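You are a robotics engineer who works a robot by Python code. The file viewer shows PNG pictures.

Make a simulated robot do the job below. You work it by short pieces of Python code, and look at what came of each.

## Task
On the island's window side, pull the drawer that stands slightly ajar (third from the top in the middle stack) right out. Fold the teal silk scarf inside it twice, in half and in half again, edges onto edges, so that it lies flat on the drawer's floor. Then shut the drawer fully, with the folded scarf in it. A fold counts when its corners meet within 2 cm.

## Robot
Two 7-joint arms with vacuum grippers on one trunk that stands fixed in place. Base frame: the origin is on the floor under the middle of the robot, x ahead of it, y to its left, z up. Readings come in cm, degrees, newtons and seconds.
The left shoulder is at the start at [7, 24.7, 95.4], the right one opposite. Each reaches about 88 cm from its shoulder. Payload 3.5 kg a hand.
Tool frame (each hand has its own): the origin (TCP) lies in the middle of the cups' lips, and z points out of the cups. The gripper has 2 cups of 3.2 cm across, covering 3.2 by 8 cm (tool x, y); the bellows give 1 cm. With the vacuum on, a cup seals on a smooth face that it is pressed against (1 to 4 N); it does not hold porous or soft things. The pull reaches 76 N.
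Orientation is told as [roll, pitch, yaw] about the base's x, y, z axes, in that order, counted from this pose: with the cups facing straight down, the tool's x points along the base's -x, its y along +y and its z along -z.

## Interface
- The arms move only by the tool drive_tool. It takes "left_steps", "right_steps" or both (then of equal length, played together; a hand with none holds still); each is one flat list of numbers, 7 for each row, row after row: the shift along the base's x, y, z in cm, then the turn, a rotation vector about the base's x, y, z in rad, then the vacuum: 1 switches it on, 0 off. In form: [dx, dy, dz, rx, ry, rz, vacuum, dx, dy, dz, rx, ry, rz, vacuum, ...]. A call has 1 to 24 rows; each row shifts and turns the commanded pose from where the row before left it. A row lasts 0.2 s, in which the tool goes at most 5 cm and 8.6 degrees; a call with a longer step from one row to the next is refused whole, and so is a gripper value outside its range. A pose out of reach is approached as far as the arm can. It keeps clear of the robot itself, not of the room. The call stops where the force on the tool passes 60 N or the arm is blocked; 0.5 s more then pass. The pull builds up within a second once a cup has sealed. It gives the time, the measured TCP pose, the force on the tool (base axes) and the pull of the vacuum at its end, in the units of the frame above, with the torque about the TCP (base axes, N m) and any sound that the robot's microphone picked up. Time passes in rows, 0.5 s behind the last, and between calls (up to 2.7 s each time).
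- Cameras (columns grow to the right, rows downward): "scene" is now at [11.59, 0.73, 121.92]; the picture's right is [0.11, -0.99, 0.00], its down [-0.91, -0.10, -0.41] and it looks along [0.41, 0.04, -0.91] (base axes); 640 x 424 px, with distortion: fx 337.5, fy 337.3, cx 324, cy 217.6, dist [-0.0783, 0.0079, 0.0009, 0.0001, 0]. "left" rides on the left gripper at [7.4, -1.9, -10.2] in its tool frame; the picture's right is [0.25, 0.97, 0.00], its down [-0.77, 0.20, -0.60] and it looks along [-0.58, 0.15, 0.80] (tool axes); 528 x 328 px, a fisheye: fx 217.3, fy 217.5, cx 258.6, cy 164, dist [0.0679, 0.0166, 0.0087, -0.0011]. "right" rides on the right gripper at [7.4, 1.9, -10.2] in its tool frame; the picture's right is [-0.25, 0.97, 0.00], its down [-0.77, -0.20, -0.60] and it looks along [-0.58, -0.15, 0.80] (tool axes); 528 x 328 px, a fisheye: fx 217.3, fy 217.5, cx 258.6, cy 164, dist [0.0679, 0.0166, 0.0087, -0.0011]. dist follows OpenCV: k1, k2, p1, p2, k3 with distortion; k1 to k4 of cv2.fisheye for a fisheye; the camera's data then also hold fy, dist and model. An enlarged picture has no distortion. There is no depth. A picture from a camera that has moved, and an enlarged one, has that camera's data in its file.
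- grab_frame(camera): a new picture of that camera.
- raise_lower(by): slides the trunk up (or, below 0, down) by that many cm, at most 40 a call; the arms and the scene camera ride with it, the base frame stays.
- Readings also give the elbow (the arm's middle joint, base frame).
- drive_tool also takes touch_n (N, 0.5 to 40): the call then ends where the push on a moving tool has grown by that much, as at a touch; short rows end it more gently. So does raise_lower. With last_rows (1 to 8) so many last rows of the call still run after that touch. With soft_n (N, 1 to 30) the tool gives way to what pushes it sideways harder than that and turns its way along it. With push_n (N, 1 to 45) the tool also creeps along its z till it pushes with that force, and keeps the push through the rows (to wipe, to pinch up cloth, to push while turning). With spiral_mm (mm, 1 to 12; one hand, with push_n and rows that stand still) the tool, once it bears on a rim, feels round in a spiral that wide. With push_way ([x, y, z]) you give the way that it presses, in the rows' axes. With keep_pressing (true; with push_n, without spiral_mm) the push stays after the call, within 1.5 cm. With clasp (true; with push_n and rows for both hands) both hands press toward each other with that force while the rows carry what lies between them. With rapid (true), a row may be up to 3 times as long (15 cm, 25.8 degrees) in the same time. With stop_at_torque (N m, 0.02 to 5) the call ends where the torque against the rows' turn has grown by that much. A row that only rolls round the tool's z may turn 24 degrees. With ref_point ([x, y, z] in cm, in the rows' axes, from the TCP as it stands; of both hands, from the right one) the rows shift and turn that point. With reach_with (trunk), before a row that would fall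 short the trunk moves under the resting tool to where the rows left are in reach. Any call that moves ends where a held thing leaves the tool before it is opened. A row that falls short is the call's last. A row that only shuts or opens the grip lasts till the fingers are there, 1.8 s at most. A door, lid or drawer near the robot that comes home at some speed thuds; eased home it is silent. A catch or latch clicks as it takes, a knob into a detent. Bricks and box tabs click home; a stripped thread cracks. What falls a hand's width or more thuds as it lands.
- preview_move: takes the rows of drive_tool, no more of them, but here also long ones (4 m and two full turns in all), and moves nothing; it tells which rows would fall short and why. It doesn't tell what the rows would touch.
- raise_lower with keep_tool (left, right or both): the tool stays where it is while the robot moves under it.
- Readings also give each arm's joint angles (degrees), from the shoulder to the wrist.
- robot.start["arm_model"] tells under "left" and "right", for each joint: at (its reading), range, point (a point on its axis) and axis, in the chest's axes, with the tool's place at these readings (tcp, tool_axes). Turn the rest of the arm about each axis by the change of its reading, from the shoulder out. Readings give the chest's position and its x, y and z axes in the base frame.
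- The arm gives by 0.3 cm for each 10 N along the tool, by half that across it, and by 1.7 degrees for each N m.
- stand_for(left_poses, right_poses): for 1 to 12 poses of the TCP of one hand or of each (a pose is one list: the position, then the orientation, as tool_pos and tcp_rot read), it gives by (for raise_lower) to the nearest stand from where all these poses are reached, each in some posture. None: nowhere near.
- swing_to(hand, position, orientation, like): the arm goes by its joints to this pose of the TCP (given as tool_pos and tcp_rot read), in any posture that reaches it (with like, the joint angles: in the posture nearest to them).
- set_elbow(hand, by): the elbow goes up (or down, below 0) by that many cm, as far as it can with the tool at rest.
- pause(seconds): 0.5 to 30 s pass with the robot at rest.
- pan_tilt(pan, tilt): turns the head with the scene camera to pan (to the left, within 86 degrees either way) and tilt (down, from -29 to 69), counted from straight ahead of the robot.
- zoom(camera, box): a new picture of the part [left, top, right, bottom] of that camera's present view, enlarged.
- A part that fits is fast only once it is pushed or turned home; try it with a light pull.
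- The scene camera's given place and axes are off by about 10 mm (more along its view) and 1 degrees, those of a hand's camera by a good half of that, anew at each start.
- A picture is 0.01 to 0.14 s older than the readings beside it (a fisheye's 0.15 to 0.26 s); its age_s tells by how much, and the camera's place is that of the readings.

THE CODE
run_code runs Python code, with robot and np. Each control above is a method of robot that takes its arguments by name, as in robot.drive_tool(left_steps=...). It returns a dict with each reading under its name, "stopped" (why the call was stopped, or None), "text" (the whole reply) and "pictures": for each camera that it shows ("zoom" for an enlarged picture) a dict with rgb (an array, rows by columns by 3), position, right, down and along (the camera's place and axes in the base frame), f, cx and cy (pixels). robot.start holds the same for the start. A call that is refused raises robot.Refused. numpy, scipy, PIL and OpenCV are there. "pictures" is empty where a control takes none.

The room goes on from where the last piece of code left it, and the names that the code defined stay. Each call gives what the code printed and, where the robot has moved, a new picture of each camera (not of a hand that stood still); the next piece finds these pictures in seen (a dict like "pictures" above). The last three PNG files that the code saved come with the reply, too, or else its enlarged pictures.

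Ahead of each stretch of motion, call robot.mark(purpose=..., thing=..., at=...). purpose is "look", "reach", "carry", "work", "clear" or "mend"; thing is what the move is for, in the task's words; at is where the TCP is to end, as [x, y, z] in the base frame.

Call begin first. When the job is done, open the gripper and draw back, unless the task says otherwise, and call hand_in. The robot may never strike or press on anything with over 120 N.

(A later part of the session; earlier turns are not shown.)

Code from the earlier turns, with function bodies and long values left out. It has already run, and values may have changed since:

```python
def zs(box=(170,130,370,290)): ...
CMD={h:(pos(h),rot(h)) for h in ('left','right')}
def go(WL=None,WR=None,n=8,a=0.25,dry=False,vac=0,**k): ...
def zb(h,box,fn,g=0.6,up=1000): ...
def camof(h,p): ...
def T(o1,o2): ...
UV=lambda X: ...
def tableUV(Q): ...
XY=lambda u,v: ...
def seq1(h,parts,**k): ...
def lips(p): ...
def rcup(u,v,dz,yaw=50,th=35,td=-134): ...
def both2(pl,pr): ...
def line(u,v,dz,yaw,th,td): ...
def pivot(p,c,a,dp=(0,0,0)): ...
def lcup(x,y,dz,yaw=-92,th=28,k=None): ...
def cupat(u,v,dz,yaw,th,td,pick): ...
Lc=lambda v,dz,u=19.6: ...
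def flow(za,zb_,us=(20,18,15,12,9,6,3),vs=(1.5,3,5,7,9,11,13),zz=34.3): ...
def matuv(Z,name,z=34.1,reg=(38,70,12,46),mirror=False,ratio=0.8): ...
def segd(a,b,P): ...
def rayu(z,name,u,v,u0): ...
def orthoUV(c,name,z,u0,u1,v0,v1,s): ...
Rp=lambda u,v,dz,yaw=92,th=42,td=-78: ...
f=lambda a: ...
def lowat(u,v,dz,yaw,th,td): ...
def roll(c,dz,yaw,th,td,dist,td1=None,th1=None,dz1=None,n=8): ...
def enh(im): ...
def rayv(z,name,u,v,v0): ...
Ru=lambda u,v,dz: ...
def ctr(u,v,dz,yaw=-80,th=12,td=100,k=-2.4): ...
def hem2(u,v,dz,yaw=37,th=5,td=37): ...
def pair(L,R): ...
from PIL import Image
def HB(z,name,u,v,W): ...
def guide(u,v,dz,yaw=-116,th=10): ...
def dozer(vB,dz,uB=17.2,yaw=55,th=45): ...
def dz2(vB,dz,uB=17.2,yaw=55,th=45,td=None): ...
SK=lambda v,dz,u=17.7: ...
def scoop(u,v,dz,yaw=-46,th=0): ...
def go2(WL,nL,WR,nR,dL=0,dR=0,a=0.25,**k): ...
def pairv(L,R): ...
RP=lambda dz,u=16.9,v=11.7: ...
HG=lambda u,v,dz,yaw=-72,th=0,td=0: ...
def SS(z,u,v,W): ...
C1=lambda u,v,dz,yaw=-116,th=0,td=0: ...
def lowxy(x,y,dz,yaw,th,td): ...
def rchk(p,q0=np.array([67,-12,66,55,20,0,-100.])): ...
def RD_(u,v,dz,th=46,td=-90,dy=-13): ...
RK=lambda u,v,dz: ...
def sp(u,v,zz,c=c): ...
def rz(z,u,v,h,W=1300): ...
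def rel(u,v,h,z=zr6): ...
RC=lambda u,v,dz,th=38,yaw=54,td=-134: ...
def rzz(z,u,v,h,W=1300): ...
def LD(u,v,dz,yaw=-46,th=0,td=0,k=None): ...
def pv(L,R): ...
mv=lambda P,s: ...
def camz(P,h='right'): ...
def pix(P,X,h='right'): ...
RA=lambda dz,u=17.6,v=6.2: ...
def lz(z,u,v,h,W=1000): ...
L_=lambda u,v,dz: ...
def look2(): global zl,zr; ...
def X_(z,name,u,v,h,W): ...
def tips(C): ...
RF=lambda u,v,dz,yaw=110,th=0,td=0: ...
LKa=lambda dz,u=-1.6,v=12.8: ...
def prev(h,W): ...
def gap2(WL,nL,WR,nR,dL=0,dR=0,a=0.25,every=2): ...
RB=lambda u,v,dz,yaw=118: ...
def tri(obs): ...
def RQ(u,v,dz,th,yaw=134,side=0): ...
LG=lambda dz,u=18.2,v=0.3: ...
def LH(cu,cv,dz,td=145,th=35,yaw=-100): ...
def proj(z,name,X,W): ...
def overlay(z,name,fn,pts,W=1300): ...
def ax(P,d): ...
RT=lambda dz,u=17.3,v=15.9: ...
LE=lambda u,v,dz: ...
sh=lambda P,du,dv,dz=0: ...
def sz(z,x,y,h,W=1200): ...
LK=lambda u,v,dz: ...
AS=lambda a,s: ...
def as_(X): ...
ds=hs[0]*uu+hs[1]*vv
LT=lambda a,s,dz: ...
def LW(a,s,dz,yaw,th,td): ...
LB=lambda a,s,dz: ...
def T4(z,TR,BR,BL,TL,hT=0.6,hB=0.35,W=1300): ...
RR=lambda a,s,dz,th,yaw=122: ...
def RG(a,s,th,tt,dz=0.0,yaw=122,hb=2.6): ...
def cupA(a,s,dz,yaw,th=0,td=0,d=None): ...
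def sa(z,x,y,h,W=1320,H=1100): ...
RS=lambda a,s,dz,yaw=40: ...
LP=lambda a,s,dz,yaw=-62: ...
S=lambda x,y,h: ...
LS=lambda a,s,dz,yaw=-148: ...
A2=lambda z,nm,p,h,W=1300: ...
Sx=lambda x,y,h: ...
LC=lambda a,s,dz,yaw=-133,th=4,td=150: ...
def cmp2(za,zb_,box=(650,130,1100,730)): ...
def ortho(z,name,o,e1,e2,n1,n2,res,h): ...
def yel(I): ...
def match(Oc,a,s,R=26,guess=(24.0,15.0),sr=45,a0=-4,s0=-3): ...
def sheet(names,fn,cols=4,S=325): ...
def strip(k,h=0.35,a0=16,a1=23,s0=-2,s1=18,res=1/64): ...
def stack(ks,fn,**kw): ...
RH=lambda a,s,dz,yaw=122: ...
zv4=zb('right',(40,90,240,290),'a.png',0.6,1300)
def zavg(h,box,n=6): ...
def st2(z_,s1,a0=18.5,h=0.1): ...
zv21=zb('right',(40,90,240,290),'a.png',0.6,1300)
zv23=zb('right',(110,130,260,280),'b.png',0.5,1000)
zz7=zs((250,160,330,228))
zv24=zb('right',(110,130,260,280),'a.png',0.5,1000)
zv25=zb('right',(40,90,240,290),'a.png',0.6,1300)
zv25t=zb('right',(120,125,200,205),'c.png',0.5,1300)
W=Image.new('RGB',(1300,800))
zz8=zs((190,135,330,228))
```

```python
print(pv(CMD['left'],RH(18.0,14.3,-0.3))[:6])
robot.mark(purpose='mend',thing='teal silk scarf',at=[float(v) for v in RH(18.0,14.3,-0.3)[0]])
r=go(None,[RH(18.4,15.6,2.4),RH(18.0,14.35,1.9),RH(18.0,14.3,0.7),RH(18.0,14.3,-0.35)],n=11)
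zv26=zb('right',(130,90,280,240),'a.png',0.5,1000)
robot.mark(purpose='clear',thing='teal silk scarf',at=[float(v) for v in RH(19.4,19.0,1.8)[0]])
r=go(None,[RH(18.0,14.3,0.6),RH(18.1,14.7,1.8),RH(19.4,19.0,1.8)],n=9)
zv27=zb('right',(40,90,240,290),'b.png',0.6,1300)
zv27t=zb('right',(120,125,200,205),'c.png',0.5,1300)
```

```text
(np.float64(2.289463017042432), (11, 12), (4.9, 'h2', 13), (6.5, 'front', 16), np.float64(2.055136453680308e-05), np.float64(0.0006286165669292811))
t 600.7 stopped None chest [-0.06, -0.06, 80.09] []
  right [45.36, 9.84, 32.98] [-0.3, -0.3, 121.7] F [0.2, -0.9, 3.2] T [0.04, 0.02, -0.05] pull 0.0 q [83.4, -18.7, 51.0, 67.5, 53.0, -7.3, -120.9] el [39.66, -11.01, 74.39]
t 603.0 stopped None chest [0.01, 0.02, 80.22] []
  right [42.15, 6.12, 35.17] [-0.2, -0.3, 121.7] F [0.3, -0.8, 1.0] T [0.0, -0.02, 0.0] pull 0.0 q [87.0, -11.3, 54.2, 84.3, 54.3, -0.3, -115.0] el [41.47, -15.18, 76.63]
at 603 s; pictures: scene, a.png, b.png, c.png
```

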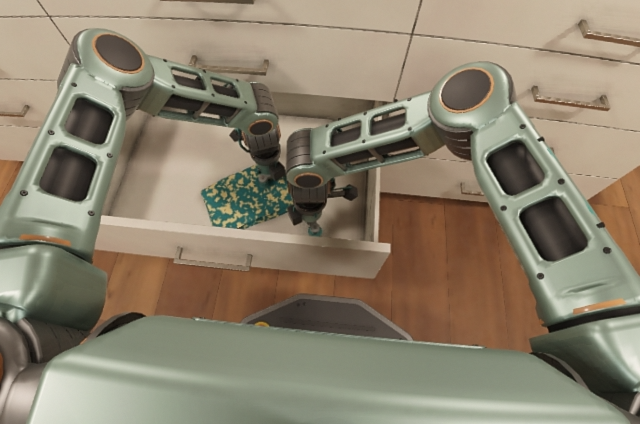

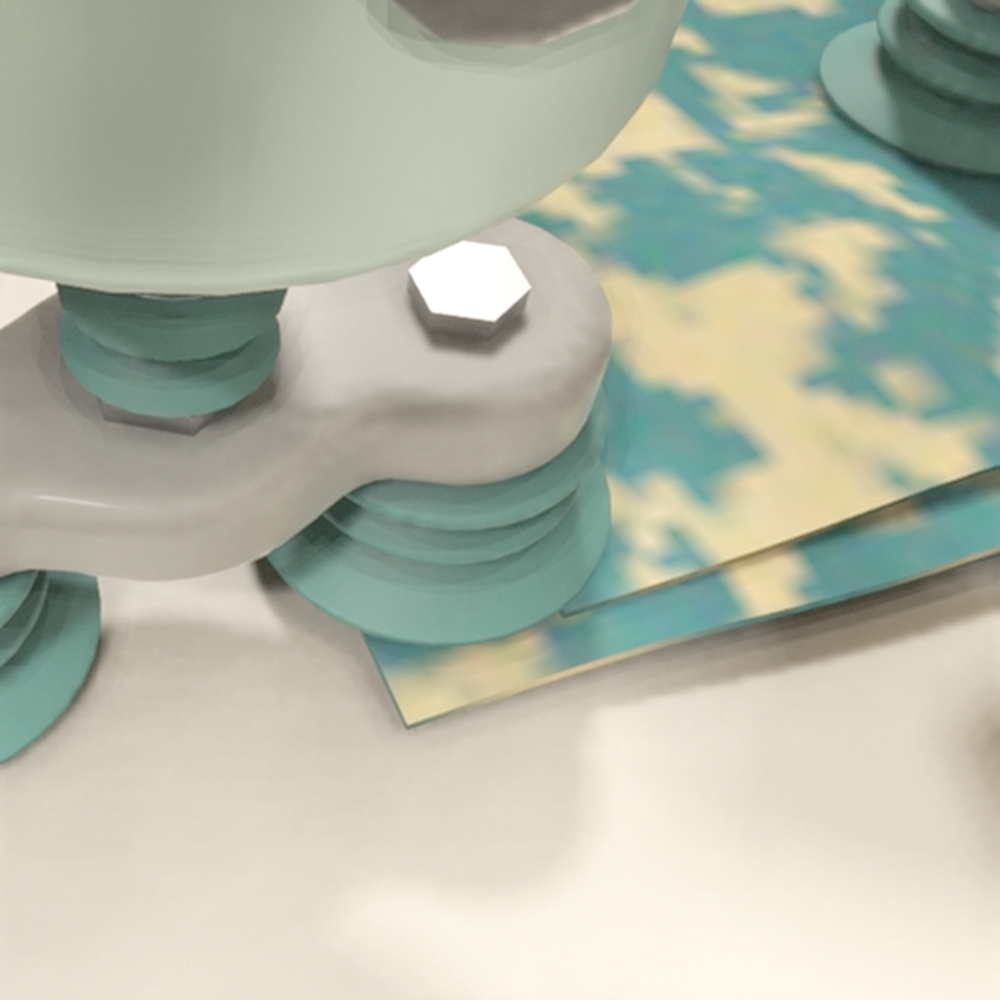

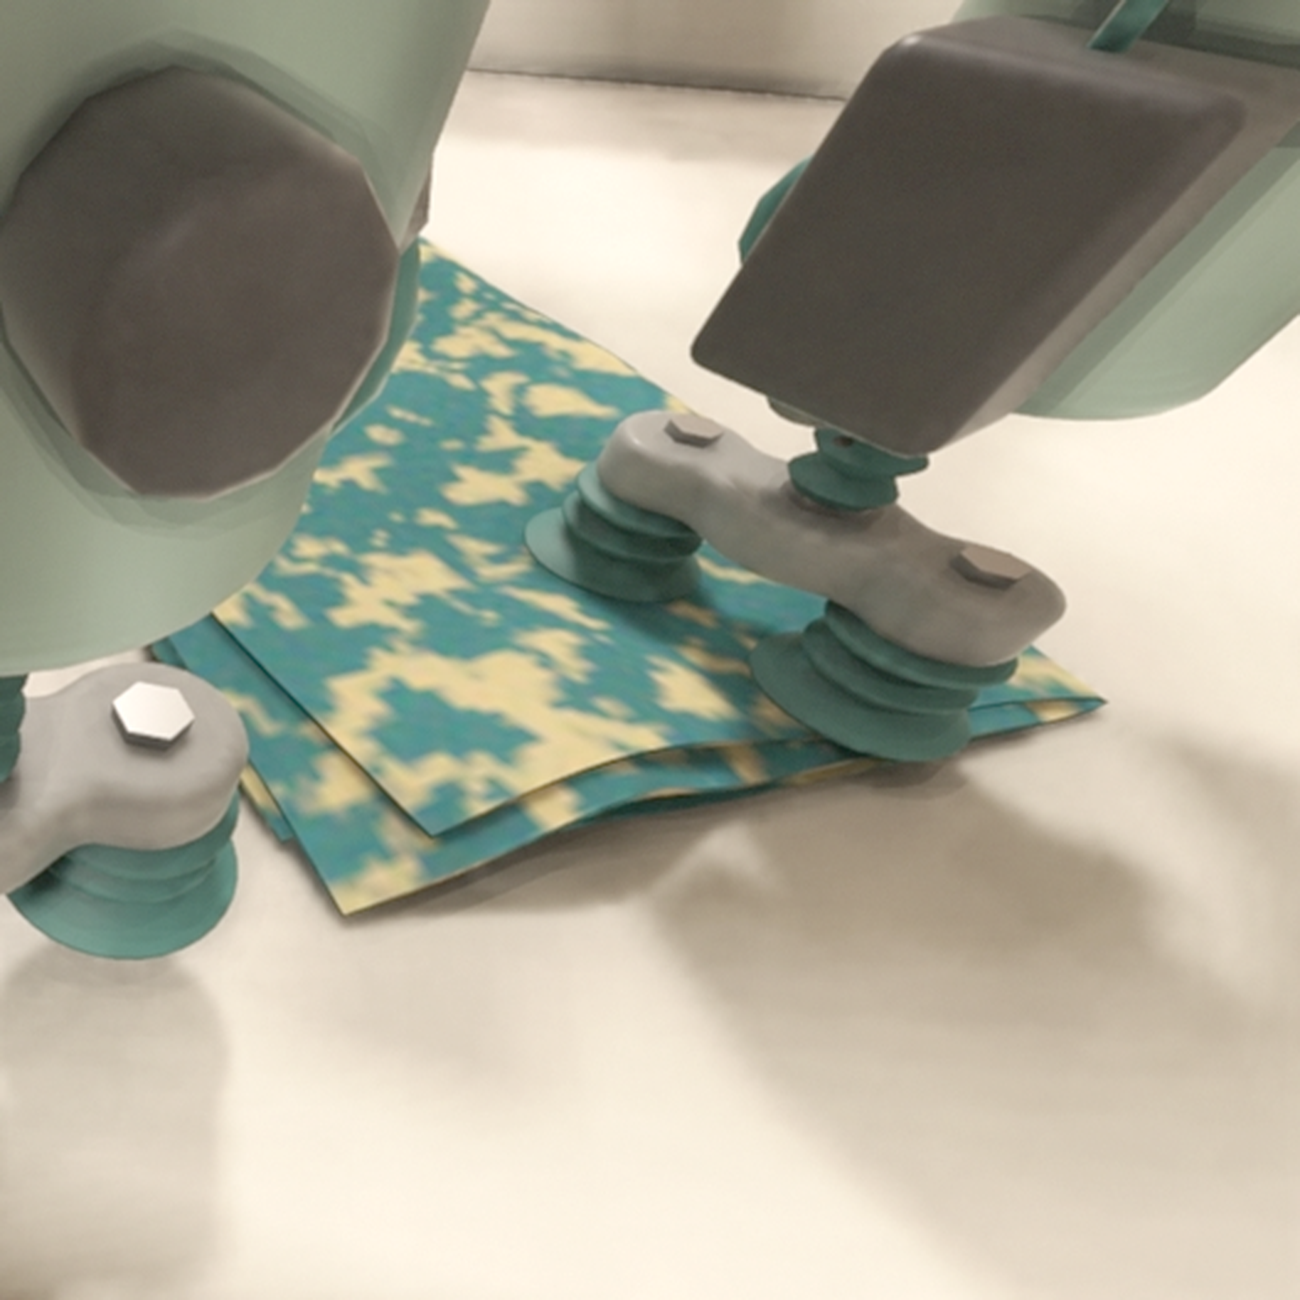

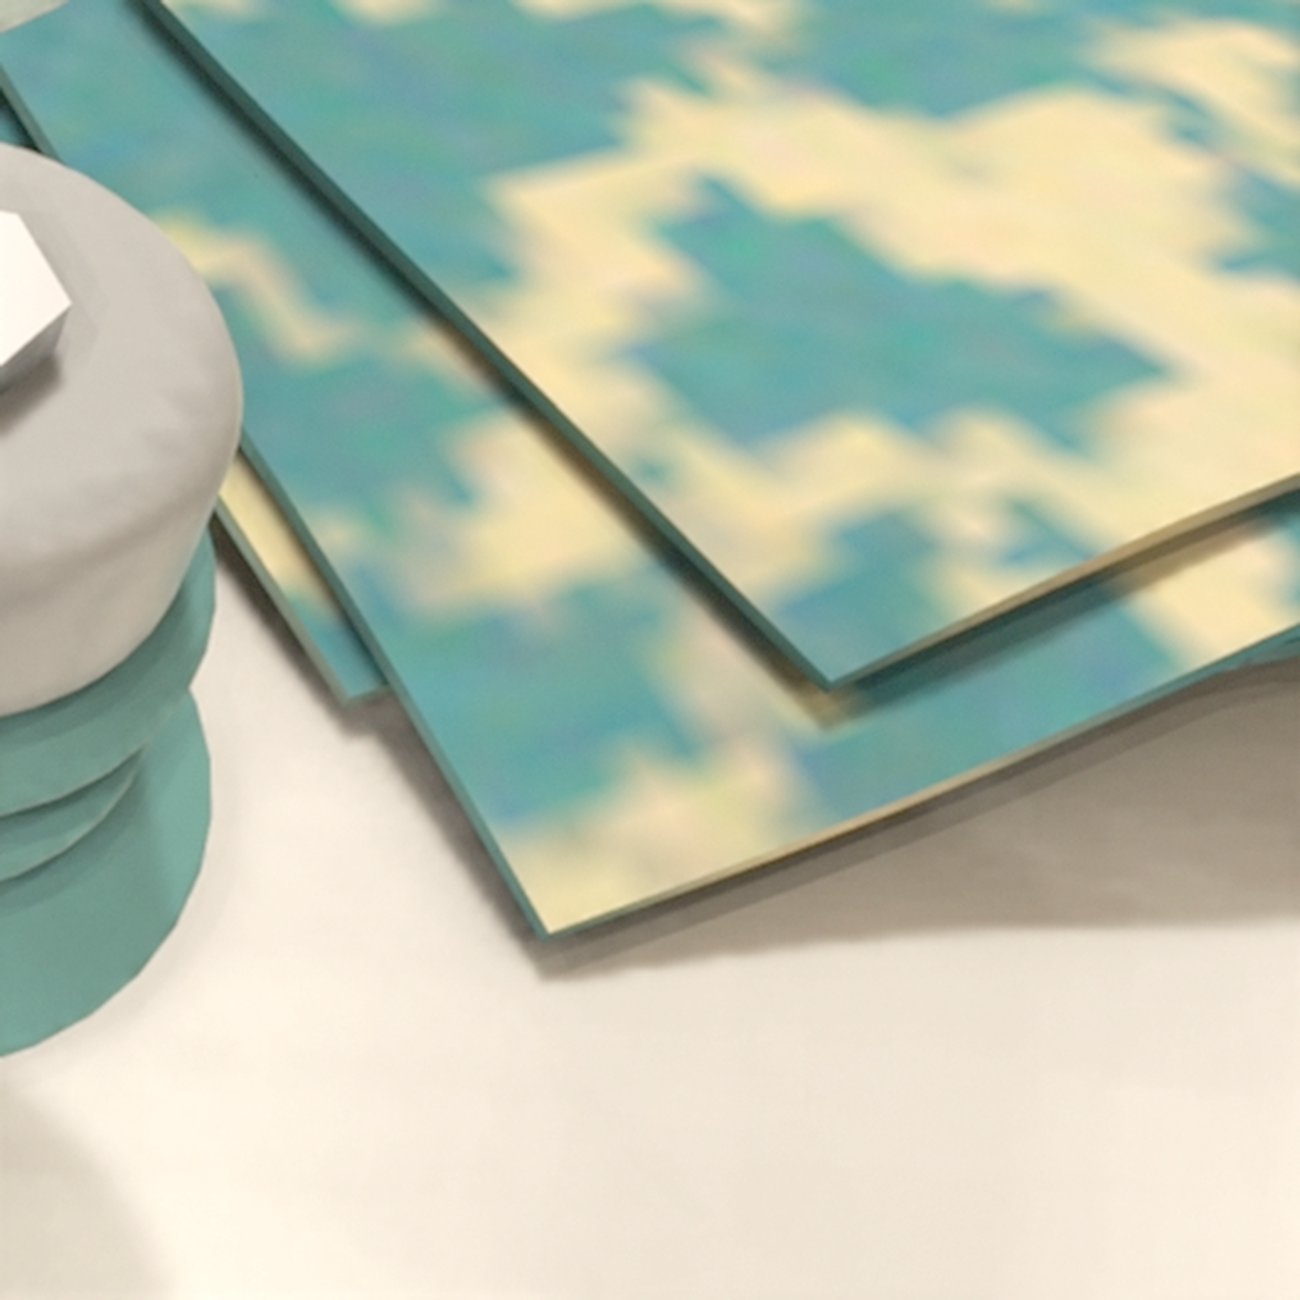

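```python
for h in (0.6,0.8): print('TR',h,A2(zv27t,'right',(832,686),h))
print('BR',A2(zv27t,'right',(547,937),0.12),'BL',A2(zv27t,'right',(348,700),0.12),'G',A2(zv27,'right',(1105,701),0.15))
W=Image.new('RGB',(1300,600))
for i,(z_,s1) in enumerate(((zv4,16.3),(zv25,16.3),(zv27,16.3))): W.paste(st2(z_,s1,18.2),(0,i*195))
W.save('b.png')
WL=[LC(18.7,4.2,1.0,th=0),cupA(18.3,4.0,2.2,-110,d=-ds),LP(17.9,4.2,2.0,-72),LP(17.9,4.3,1.4)]
WR=[RH(19.5,17.0,1.5),RH(19.55,16.45,0.9),RH(19.55,16.45,0.1),RH(19.55,16.45,-0.45)]
gap2(WL,14,WR,8,dL=6,every=2)
```

```text
TR 0.6 [19.65, 13.7]
TR 0.8 [19.76, 13.87]
BR [20.33, 15.42] BL [18.84, 15.65] G [19.88, 0.08]
2 [54.7 17.6 32.9] [42.9  6.6 35.2] gap 6.4 (4.9, 'h2', 13) (3.5, 'wallR', 9) lip -0.4 1.9 err 0.0 0.0
4 [54.7 17.6 32.9] [44.   7.2 34.9] gap 5.2 (4.9, 'h2', 13) (4.1, 'wallR', 9) lip -0.4 1.6 err 0.0 0.0
6 [54.7 17.6 32.9] [44.5  7.5 33.7] gap 4.7 (4.9, 'h2', 13) (4.3, 'wallR', 9) lip -0.4 0.4 err 0.0 0.0
8 [54.7 17.6 34.5] [44.5  7.5 32.9] gap 5.0 (4.7, 'h2', 14) (4.3, 'wallR', 9) lip 1.2 -0.4 err 0.0 0.0
10 [54.4 17.5 35.4] [44.5  7.5 32.9] gap 4.9 (4.8, 'h2', 15) (4.3, 'wallR', 9) lip 2.1 -0.4 err 0.0 0.0
12 [54.1 17.2 35.6] [44.5  7.5 32.9] gap 4.7 (5.0, 'h2', 15) (4.3, 'wallR', 9) lip 2.3 -0.4 err 0.0 0.0
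14 [53.8 16.7 35.6] [44.5  7.5 32.9] gap 4.3 (5.1, 'h2', 14) (4.3, 'wallR', 9) lip 2.3 -0.4 err 0.0 0.0
16 [53.7 16.2 35.5] [44.5  7.5 32.9] gap 3.8 (5.2, 'h2', 14) (4.3, 'wallR', 9) lip 2.2 -0.4 err 0.0 0.0
18 [53.7 15.7 35.1] [44.5  7.5 32.9] gap 3.5 (5.1, 'h2', 13) (4.3, 'wallR', 9) lip 1.8 -0.4 err 0.0 0.0
20 [53.8 15.5 34.8] [44.5  7.5 32.9] gap 3.4 (5.0, 'h2', 13) (4.3, 'wallR', 9) lip 1.5 -0.4 err 0.0 0.0
every row is in reach
at 603 s; pictures: scene, b.png
```

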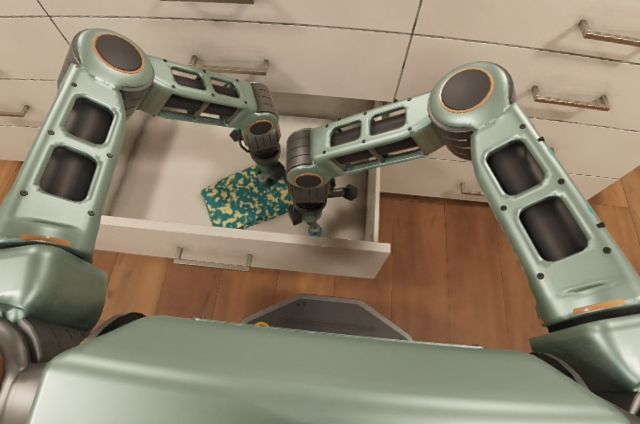

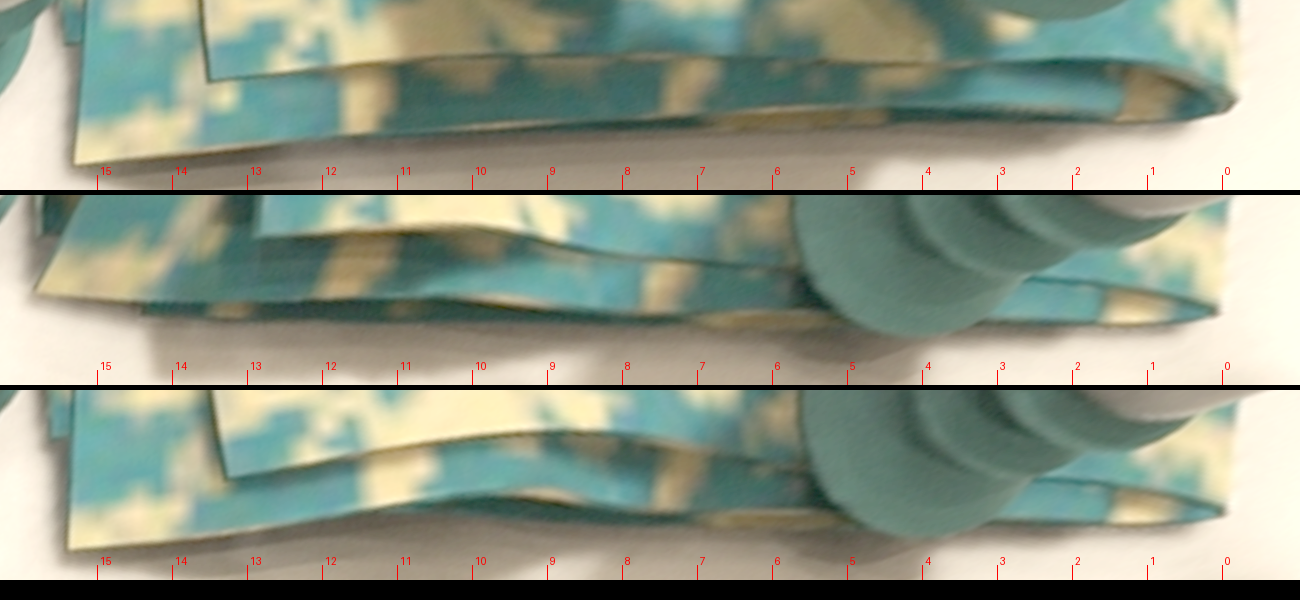

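```python
WL=[LC(18.7,4.2,1.0,th=0),cupA(18.3,4.0,2.2,-110,d=-ds),LP(18.0,4.2,2.0,-72),LP(18.0,4.3,1.3),LP(18.0,4.3,0.58)]
WR=[RH(19.6,16.9,1.5),RH(19.65,16.35,0.9),RH(19.65,16.35,0.1),RH(19.65,16.35,-0.45)]
robot.mark(purpose='reach',thing='teal silk scarf',at=[float(v) for v in WL[-1][0]])
r=go2(WL,16,WR,8,dL=6)
zv28=zb('right',(40,90,240,290),'a.png',0.6,1300)
robot.mark(purpose='work',thing='teal silk scarf',at=[float(v) for v in LP(17.75,5.1,0.58)[0]])
r=go([LP(17.75,5.1,0.58)],None,n=6)
zv29=zb('right',(40,90,240,290),'a.png',0.6,1300)
zl16=zb('left',(110,110,230,230),'c.png',0.6,1300)
stack([zv27,zv28,zv29],'b.png',a0=17,a1=22,h=0.3)
```

```text
t 607.7 stopped None chest [-0.04, -0.07, 80.45] []
  left [53.62, 15.28, 33.81] [-0.2, 0.1, -62.4] F [-0.4, -0.5, 0.4] T [-0.02, 0.03, 0.0] pull 0.2 q [82.6, 18.0, 60.4, 78.9, 57.5, 0.8, -89.9] el [41.29, 33.02, 74.37]
  right [44.59, 7.28, 33.02] [-0.2, -0.3, 121.7] F [0.1, 0.4, 2.2] T [0.01, 0.02, 0.01] pull 0.1 q [83.8, -14.3, 51.9, 74.1, 52.8, -3.5, -120.0] el [40.71, -13.4, 74.42]
t 609.1 stopped None chest [-0.04, -0.07, 80.44] []
  left [52.81, 14.95, 33.71] [-0.2, 0.1, -62.4] F [0.3, 0.1, 0.4] T [0.01, -0.02, 0.01] pull 0.1 q [82.6, 18.4, 60.4, 81.0, 57.5, 1.9, -88.6] el [41.51, 33.32, 74.38]
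at 609 s; pictures: scene, right, left, a.png, c.png, b.png
```

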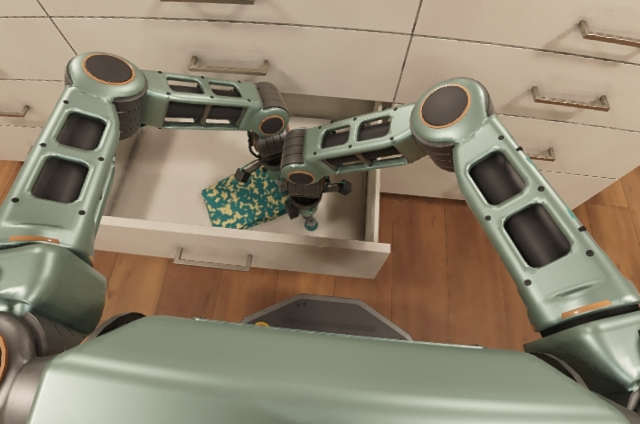

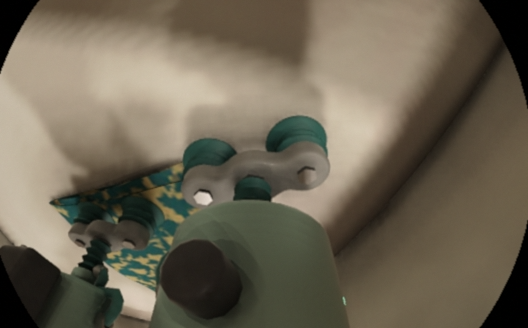

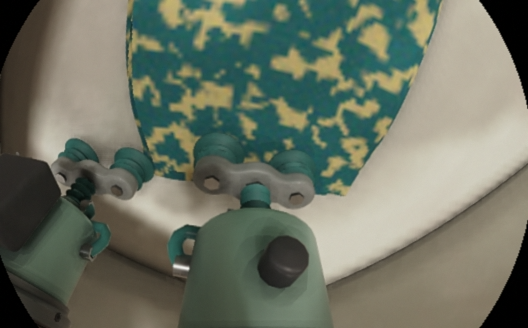

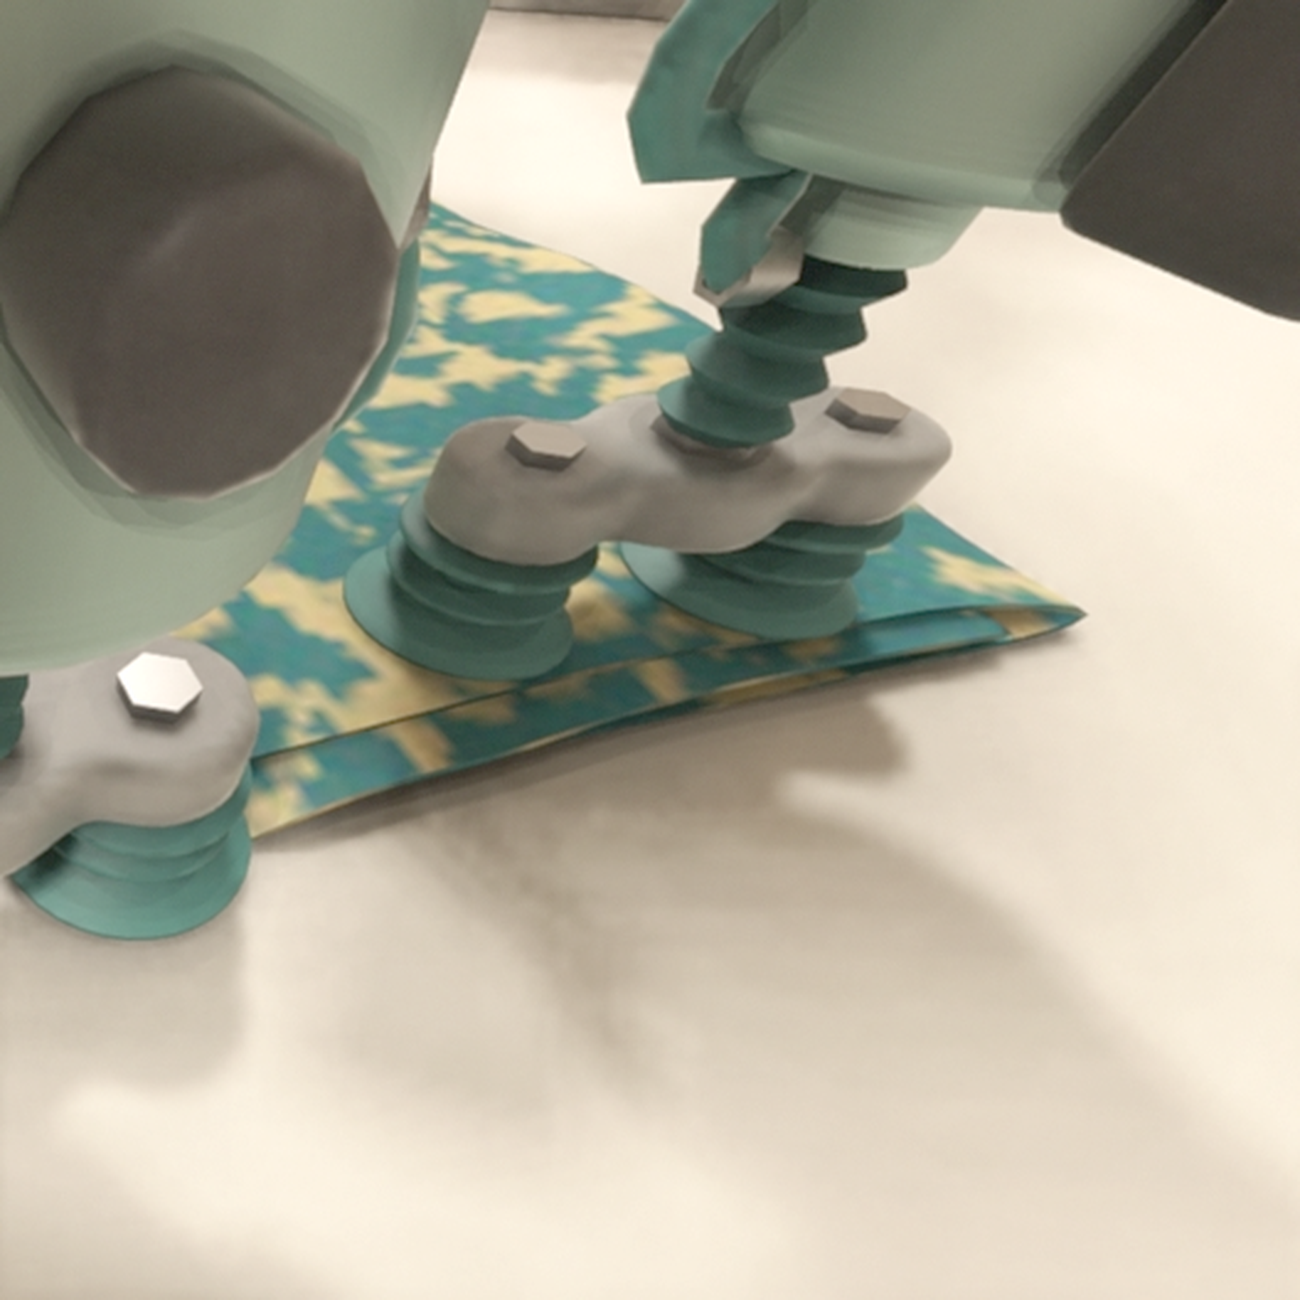

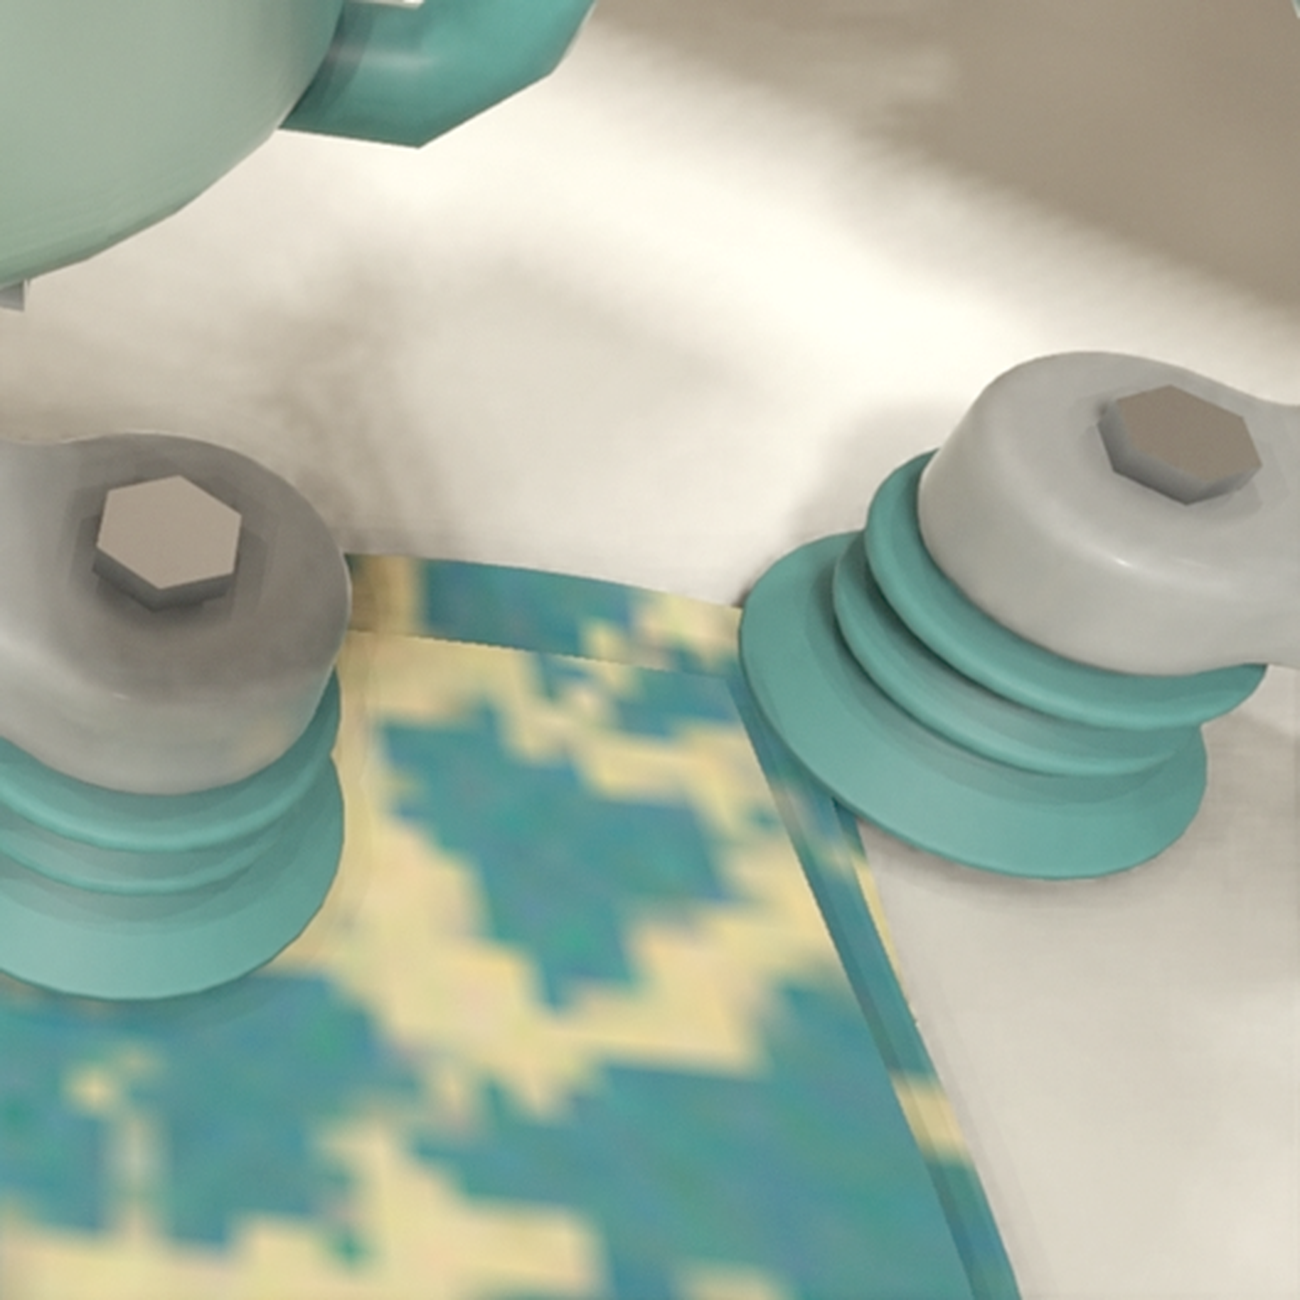

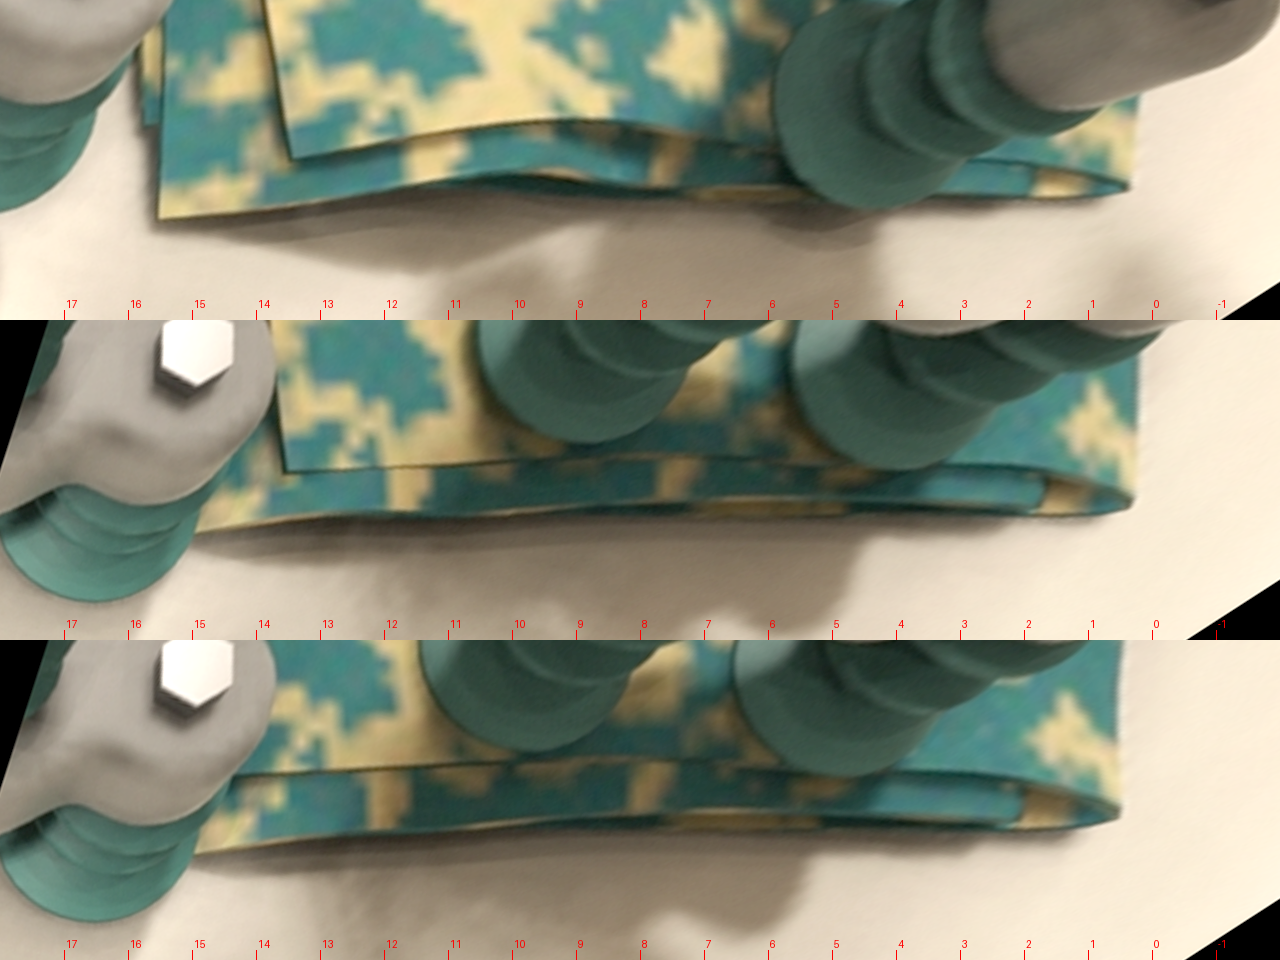

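```python
WR=[RH(19.65,16.35,0.4),RH(19.65,16.6,1.3),RH(19.3,18.9,1.6)]
WL=[LP(17.75,5.1,1.2),LP(17.8,4.7,2.2)]
robot.mark(purpose='clear',thing='teal silk scarf',at=[float(v) for v in WR[-1][0]])
r=go2(WL,5,WR,8,dL=4)
zv30t=zb('right',(120,125,200,205),'b.png',0.5,1300)
zl17=zb('left',(110,110,230,230),'c.png',0.6,1300)
zv30=zb('right',(40,90,240,290),'a.png',0.6,1300)
```

```text
t 611.2 stopped None chest [0.01, -0.11, 80.62] []
  left [53.17, 15.4, 35.48] [-0.2, 0.1, -62.4] F [-0.5, -0.7, 0.7] T [-0.01, 0.02, 0.04] pull 0.0 q [83.6, 19.5, 62.2, 81.9, 59.6, 1.7, -88.9] el [41.05, 34.15, 75.02]
  right [42.23, 6.24, 34.89] [-0.2, -0.3, 121.7] F [-0.1, 0.1, 0.7] T [0.0, -0.02, 0.01] pull 0.1 q [86.6, -11.9, 53.5, 83.4, 53.7, -0.5, -115.1] el [41.29, -14.58, 76.64]
at 611 s; pictures: scene, right, left, b.png, c.png, a.png
```

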